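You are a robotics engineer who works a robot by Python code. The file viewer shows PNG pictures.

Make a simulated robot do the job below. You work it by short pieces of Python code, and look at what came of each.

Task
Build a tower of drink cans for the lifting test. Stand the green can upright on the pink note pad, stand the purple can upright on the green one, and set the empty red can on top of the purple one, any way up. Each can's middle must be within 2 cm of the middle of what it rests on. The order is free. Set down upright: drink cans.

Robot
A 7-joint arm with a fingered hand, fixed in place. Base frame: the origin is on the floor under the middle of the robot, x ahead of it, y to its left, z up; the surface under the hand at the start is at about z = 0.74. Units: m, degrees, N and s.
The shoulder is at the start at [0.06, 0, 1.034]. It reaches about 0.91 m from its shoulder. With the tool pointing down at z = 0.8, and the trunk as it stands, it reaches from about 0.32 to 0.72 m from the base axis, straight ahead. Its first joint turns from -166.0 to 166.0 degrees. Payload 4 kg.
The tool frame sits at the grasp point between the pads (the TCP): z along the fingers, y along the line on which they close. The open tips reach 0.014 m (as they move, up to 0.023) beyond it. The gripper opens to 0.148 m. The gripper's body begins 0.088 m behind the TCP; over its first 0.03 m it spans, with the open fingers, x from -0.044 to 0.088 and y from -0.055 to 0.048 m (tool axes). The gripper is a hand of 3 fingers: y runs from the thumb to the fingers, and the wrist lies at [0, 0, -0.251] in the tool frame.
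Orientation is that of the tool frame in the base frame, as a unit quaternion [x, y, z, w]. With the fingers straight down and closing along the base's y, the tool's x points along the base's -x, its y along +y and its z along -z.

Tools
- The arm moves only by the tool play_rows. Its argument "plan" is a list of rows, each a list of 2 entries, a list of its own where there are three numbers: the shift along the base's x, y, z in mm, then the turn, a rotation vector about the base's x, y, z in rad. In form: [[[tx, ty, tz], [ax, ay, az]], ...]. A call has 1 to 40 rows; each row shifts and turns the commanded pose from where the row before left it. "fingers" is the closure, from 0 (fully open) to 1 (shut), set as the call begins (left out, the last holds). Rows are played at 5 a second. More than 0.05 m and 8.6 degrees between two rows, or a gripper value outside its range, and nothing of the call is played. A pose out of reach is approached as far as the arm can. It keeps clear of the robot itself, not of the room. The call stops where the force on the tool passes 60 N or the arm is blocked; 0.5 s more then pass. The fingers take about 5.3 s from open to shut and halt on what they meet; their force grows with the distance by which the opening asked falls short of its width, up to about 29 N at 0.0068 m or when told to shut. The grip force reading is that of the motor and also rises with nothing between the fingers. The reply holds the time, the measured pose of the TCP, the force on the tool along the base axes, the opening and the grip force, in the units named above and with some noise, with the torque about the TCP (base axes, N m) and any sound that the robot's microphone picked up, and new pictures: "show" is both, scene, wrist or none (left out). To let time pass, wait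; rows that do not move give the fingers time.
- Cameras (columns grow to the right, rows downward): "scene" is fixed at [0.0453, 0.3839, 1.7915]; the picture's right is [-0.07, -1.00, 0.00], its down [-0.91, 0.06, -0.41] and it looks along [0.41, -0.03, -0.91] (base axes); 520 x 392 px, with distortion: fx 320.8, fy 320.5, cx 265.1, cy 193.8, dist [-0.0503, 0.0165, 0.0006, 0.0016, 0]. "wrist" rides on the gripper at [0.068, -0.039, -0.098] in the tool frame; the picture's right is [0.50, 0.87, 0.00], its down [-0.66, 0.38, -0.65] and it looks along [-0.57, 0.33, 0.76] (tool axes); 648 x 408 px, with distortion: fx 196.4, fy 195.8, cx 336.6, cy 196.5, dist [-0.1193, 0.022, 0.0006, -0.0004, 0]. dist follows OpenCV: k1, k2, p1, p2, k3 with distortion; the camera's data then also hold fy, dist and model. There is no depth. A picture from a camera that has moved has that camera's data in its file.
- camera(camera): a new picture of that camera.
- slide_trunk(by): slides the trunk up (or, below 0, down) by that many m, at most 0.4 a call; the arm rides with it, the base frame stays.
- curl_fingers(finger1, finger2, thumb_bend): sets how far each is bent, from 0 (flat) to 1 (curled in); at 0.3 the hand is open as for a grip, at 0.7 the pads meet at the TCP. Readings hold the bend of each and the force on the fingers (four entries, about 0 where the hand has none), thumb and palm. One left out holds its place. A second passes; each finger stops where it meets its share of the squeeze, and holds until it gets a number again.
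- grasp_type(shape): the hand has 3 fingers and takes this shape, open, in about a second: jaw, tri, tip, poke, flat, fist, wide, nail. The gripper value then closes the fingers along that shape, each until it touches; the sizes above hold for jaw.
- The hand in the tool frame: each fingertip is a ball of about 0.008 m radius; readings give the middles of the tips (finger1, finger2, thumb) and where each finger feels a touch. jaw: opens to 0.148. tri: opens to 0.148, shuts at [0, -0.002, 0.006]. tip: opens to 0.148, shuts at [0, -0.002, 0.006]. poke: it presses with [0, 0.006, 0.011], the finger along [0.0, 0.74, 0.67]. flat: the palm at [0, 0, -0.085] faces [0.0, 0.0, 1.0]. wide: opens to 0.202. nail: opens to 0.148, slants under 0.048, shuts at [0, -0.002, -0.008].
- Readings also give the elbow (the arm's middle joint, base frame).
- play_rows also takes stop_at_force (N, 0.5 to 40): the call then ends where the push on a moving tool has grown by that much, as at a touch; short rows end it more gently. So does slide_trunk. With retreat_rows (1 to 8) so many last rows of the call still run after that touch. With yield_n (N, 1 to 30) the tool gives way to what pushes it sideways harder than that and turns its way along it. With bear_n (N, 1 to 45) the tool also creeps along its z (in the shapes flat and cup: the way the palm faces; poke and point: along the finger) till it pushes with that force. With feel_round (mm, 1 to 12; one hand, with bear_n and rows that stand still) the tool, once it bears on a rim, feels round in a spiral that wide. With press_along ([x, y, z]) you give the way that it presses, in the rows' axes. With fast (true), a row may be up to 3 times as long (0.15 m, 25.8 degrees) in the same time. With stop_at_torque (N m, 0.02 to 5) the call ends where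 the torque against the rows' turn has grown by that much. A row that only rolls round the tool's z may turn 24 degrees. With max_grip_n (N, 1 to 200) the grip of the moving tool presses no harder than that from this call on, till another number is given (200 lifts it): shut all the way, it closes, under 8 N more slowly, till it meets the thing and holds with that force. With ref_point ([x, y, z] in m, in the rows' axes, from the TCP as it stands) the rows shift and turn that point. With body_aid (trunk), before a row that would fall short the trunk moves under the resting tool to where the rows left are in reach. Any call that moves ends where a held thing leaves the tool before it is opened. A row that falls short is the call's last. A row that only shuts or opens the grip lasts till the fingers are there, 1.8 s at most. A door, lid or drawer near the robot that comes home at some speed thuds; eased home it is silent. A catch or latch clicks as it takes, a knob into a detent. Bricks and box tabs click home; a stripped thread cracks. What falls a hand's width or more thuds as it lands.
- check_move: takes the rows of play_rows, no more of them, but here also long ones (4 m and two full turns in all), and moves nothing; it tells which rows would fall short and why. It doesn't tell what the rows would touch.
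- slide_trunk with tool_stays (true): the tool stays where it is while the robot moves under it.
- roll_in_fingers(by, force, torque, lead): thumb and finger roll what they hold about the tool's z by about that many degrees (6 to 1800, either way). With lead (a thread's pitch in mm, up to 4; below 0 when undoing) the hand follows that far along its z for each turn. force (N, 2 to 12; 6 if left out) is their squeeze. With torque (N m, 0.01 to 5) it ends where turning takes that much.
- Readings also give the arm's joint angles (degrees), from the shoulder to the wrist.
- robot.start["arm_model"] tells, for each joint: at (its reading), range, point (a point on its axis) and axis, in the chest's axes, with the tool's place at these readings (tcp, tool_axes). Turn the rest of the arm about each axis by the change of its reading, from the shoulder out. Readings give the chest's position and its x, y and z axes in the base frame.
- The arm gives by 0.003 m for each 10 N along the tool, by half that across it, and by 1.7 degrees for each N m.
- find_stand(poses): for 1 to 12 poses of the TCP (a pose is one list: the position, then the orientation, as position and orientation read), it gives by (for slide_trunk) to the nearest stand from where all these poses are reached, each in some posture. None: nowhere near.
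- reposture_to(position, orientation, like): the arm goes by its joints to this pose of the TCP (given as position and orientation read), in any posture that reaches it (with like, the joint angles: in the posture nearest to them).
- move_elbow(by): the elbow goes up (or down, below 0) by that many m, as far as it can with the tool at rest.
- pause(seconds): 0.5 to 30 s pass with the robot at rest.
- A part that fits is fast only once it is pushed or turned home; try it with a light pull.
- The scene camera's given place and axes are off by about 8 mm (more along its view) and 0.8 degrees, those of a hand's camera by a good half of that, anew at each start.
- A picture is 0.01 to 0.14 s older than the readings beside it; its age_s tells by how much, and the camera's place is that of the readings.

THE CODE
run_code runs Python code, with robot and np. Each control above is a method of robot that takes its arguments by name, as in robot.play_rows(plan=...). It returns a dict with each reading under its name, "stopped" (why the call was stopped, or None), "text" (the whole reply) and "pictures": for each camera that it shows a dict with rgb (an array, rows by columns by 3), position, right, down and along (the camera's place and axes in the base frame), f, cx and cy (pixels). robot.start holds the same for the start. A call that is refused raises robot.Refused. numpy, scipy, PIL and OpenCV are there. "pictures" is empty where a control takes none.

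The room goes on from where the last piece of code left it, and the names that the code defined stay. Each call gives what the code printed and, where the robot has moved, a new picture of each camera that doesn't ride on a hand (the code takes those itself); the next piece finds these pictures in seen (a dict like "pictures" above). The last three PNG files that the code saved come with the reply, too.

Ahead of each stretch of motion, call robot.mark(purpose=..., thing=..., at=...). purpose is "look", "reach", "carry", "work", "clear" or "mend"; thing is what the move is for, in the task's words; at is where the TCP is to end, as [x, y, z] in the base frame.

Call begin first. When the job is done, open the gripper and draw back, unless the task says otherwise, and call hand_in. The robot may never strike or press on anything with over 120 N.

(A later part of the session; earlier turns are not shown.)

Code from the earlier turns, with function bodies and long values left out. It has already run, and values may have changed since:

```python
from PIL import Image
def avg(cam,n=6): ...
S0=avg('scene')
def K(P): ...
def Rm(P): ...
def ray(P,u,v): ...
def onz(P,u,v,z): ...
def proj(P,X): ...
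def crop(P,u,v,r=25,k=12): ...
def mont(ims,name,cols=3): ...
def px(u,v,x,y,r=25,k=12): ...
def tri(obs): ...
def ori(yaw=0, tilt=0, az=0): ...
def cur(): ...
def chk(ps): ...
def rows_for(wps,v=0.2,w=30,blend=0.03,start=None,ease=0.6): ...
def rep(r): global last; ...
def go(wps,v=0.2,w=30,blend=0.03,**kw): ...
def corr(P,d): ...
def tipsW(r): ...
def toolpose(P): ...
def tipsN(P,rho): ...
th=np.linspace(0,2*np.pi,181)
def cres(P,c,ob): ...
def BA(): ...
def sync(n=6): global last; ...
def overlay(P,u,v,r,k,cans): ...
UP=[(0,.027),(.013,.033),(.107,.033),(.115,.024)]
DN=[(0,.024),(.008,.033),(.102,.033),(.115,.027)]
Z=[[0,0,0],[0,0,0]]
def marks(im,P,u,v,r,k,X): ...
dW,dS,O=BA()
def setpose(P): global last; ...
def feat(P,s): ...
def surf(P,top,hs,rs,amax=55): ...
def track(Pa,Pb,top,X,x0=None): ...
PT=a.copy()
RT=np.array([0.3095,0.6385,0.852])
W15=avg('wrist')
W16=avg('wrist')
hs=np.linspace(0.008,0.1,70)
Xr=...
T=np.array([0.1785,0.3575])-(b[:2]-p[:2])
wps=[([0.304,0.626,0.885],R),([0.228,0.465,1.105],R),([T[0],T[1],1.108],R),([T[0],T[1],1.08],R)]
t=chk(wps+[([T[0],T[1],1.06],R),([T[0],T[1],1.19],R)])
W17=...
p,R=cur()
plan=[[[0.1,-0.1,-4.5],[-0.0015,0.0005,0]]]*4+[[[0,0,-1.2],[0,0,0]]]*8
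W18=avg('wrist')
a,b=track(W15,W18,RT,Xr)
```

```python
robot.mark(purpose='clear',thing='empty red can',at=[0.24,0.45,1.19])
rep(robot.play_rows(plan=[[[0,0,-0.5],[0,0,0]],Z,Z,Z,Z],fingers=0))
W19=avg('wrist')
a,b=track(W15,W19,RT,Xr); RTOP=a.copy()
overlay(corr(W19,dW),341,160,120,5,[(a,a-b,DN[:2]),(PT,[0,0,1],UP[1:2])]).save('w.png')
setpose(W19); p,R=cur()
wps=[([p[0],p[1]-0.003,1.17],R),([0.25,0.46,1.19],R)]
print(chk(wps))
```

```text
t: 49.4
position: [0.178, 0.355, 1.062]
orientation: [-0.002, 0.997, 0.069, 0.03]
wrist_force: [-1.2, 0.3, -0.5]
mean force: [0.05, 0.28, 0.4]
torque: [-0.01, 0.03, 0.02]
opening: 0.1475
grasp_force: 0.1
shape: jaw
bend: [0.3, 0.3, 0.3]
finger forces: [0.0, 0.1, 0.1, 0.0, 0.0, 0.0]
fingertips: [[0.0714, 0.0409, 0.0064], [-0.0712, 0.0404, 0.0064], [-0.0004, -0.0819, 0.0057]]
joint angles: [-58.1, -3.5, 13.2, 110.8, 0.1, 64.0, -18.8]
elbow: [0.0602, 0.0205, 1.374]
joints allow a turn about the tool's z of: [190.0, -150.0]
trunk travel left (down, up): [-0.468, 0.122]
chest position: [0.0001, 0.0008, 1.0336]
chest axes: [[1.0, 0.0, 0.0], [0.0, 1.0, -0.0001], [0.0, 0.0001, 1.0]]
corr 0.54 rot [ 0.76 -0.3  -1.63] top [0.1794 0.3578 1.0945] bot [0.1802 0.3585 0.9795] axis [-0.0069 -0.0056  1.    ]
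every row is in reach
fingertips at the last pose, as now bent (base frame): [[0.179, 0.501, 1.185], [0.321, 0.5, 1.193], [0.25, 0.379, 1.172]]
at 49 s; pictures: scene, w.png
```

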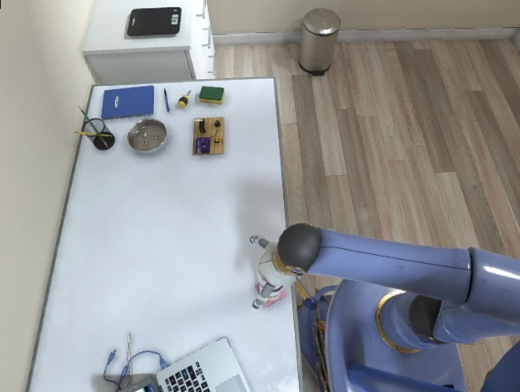

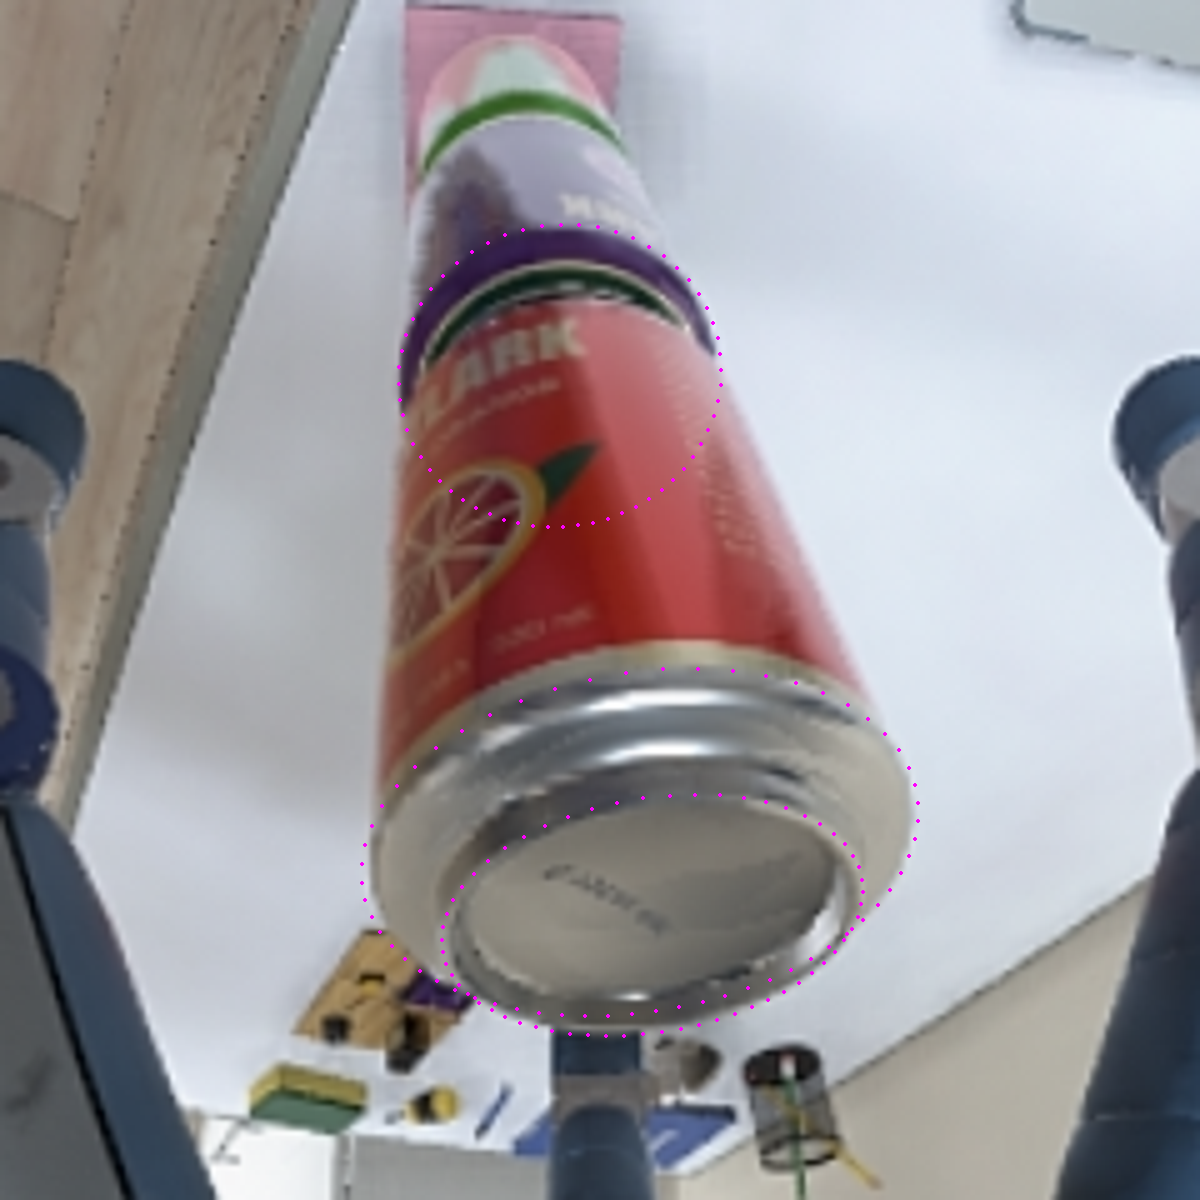

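```python
robot.mark(purpose='clear',thing='empty red can',at=[0.25,0.46,1.19])
go(wps,v=0.16,blend=0.04)
W20=avg('wrist'); S20=avg('scene')
Image.fromarray(W20['rgb']).resize((1296,816),Image.LANCZOS).save('w.png')
C=corr(S20,dS)
marks(overlay(C,270,280,35,11,[(RTOP,[0,0,1],DN[:2])]),C,270,280,35,11,[O['p%d'%i] for i in range(4)]).save('s.png')
mont([Image.fromarray(S['rgb'][:,:330]).resize((660,784),Image.LANCZOS) for S in(S0,S20)],'s2.png',2)
```

```text
t: 51.9
position: [0.25, 0.4595, 1.1876]
orientation: [-0.001, 0.997, 0.068, 0.03]
wrist_force: [0.9, 0.4, 0.2]
torque: [-0.02, -0.02, -0.01]
opening: 0.1475
grasp_force: 0.0
shape: jaw
bend: [0.3, 0.3, 0.3]
finger forces: [0.1, 0.0, 0.0, 0.1, 0.0, 0.0]
fingertips: [[0.0714, 0.0409, 0.0064], [-0.0712, 0.0404, 0.0064], [-0.0004, -0.0819, 0.0057]]
joint angles: [-58.6, 20.4, 14.2, 58.6, -5.6, 93.0, -19.4]
elbow: [0.1308, 0.1329, 1.3349]
joints allow a turn about the tool's z of: [200.0, -160.0]
trunk travel left (down, up): [-0.468, 0.122]
chest position: [0.0001, 0.001, 1.0336]
chest axes: [[1.0, 0.0, 0.0], [0.0, 1.0, -0.0003], [0.0, 0.0003, 1.0]]
at 52 s; pictures: scene, w.png, s.png, s2.png
```

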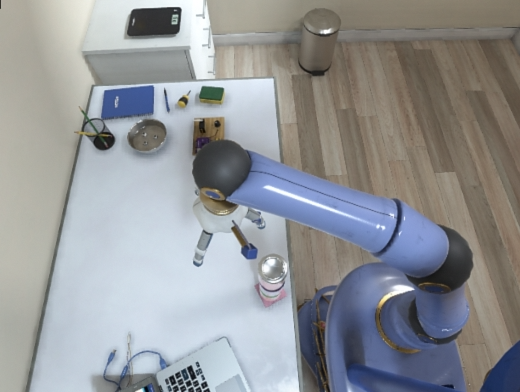

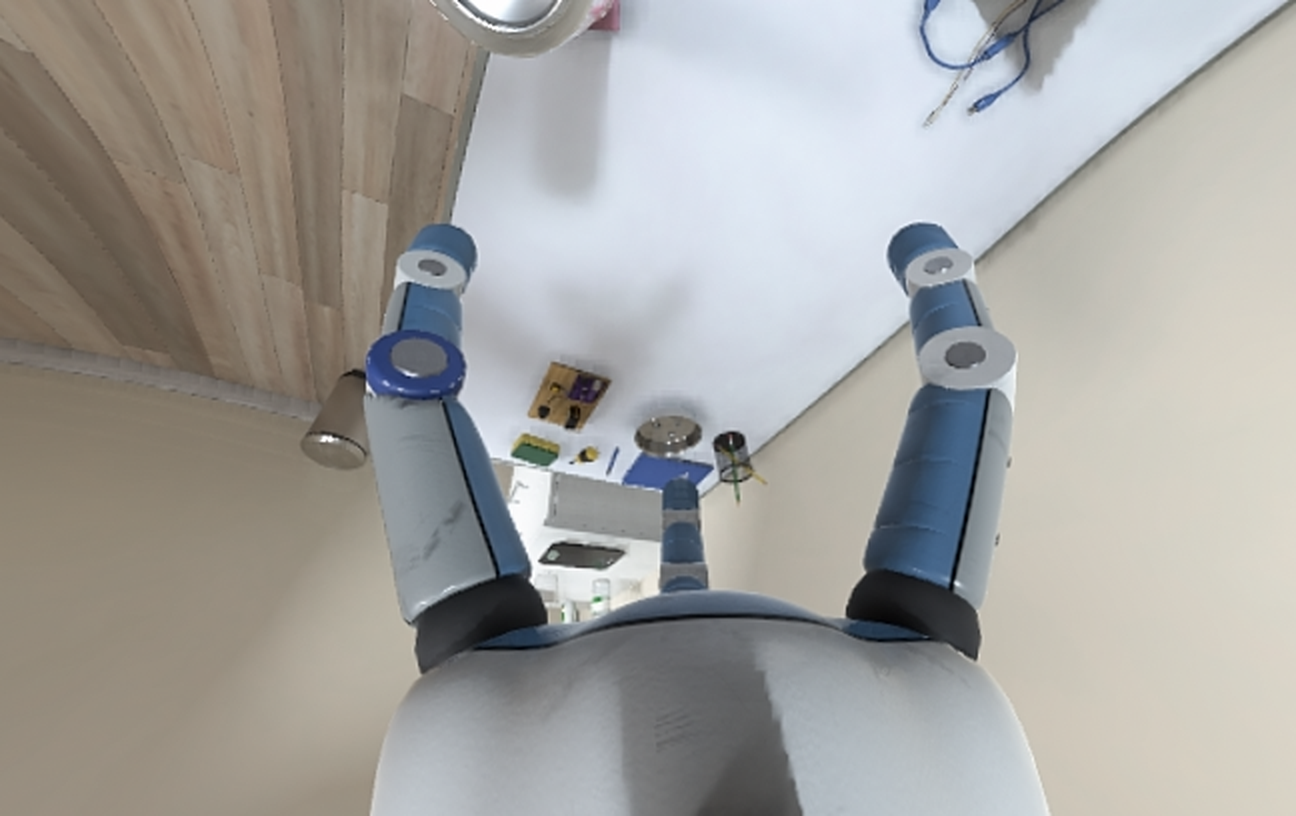

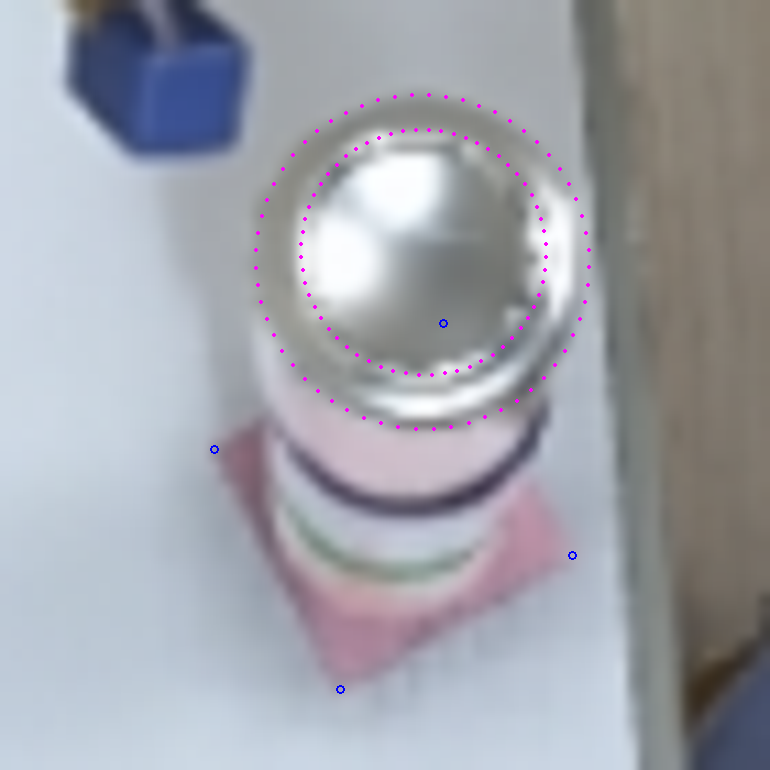

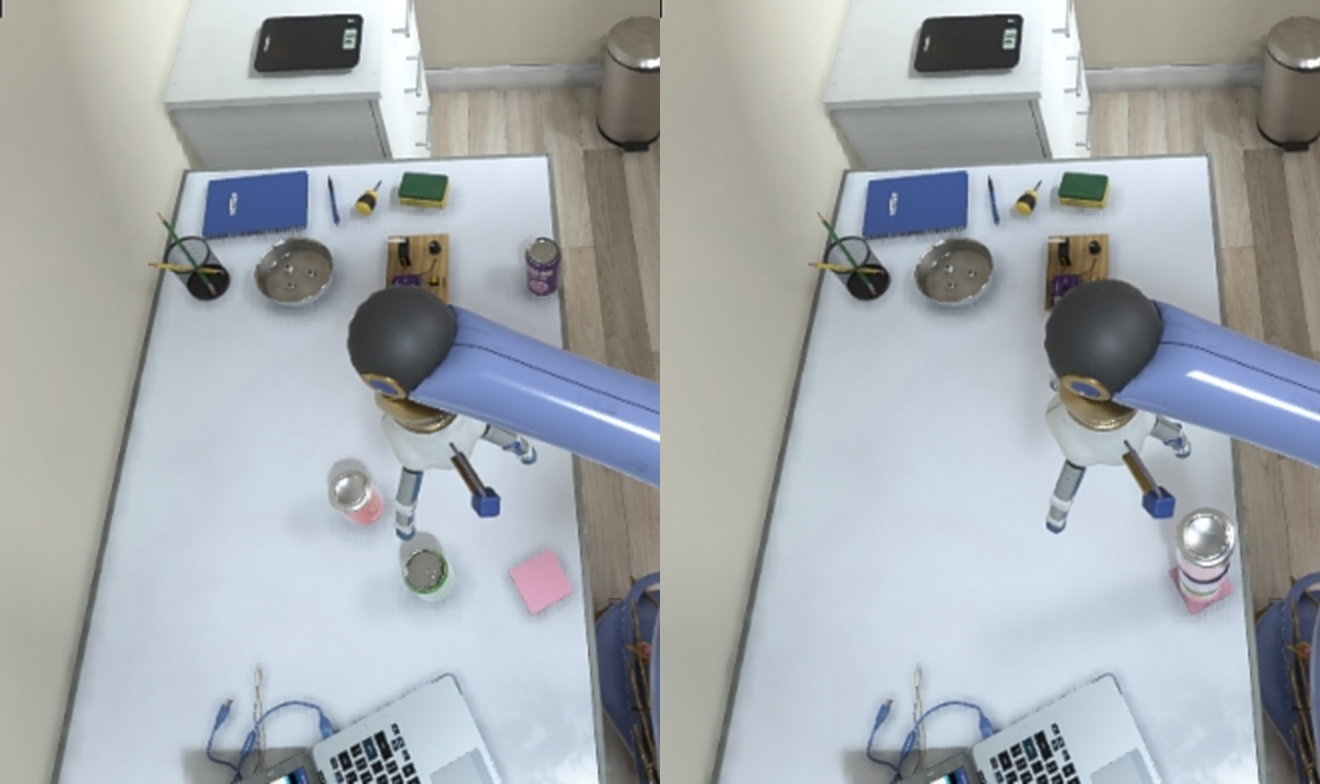

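Request:
hand_in()

```text
Handed in.
```

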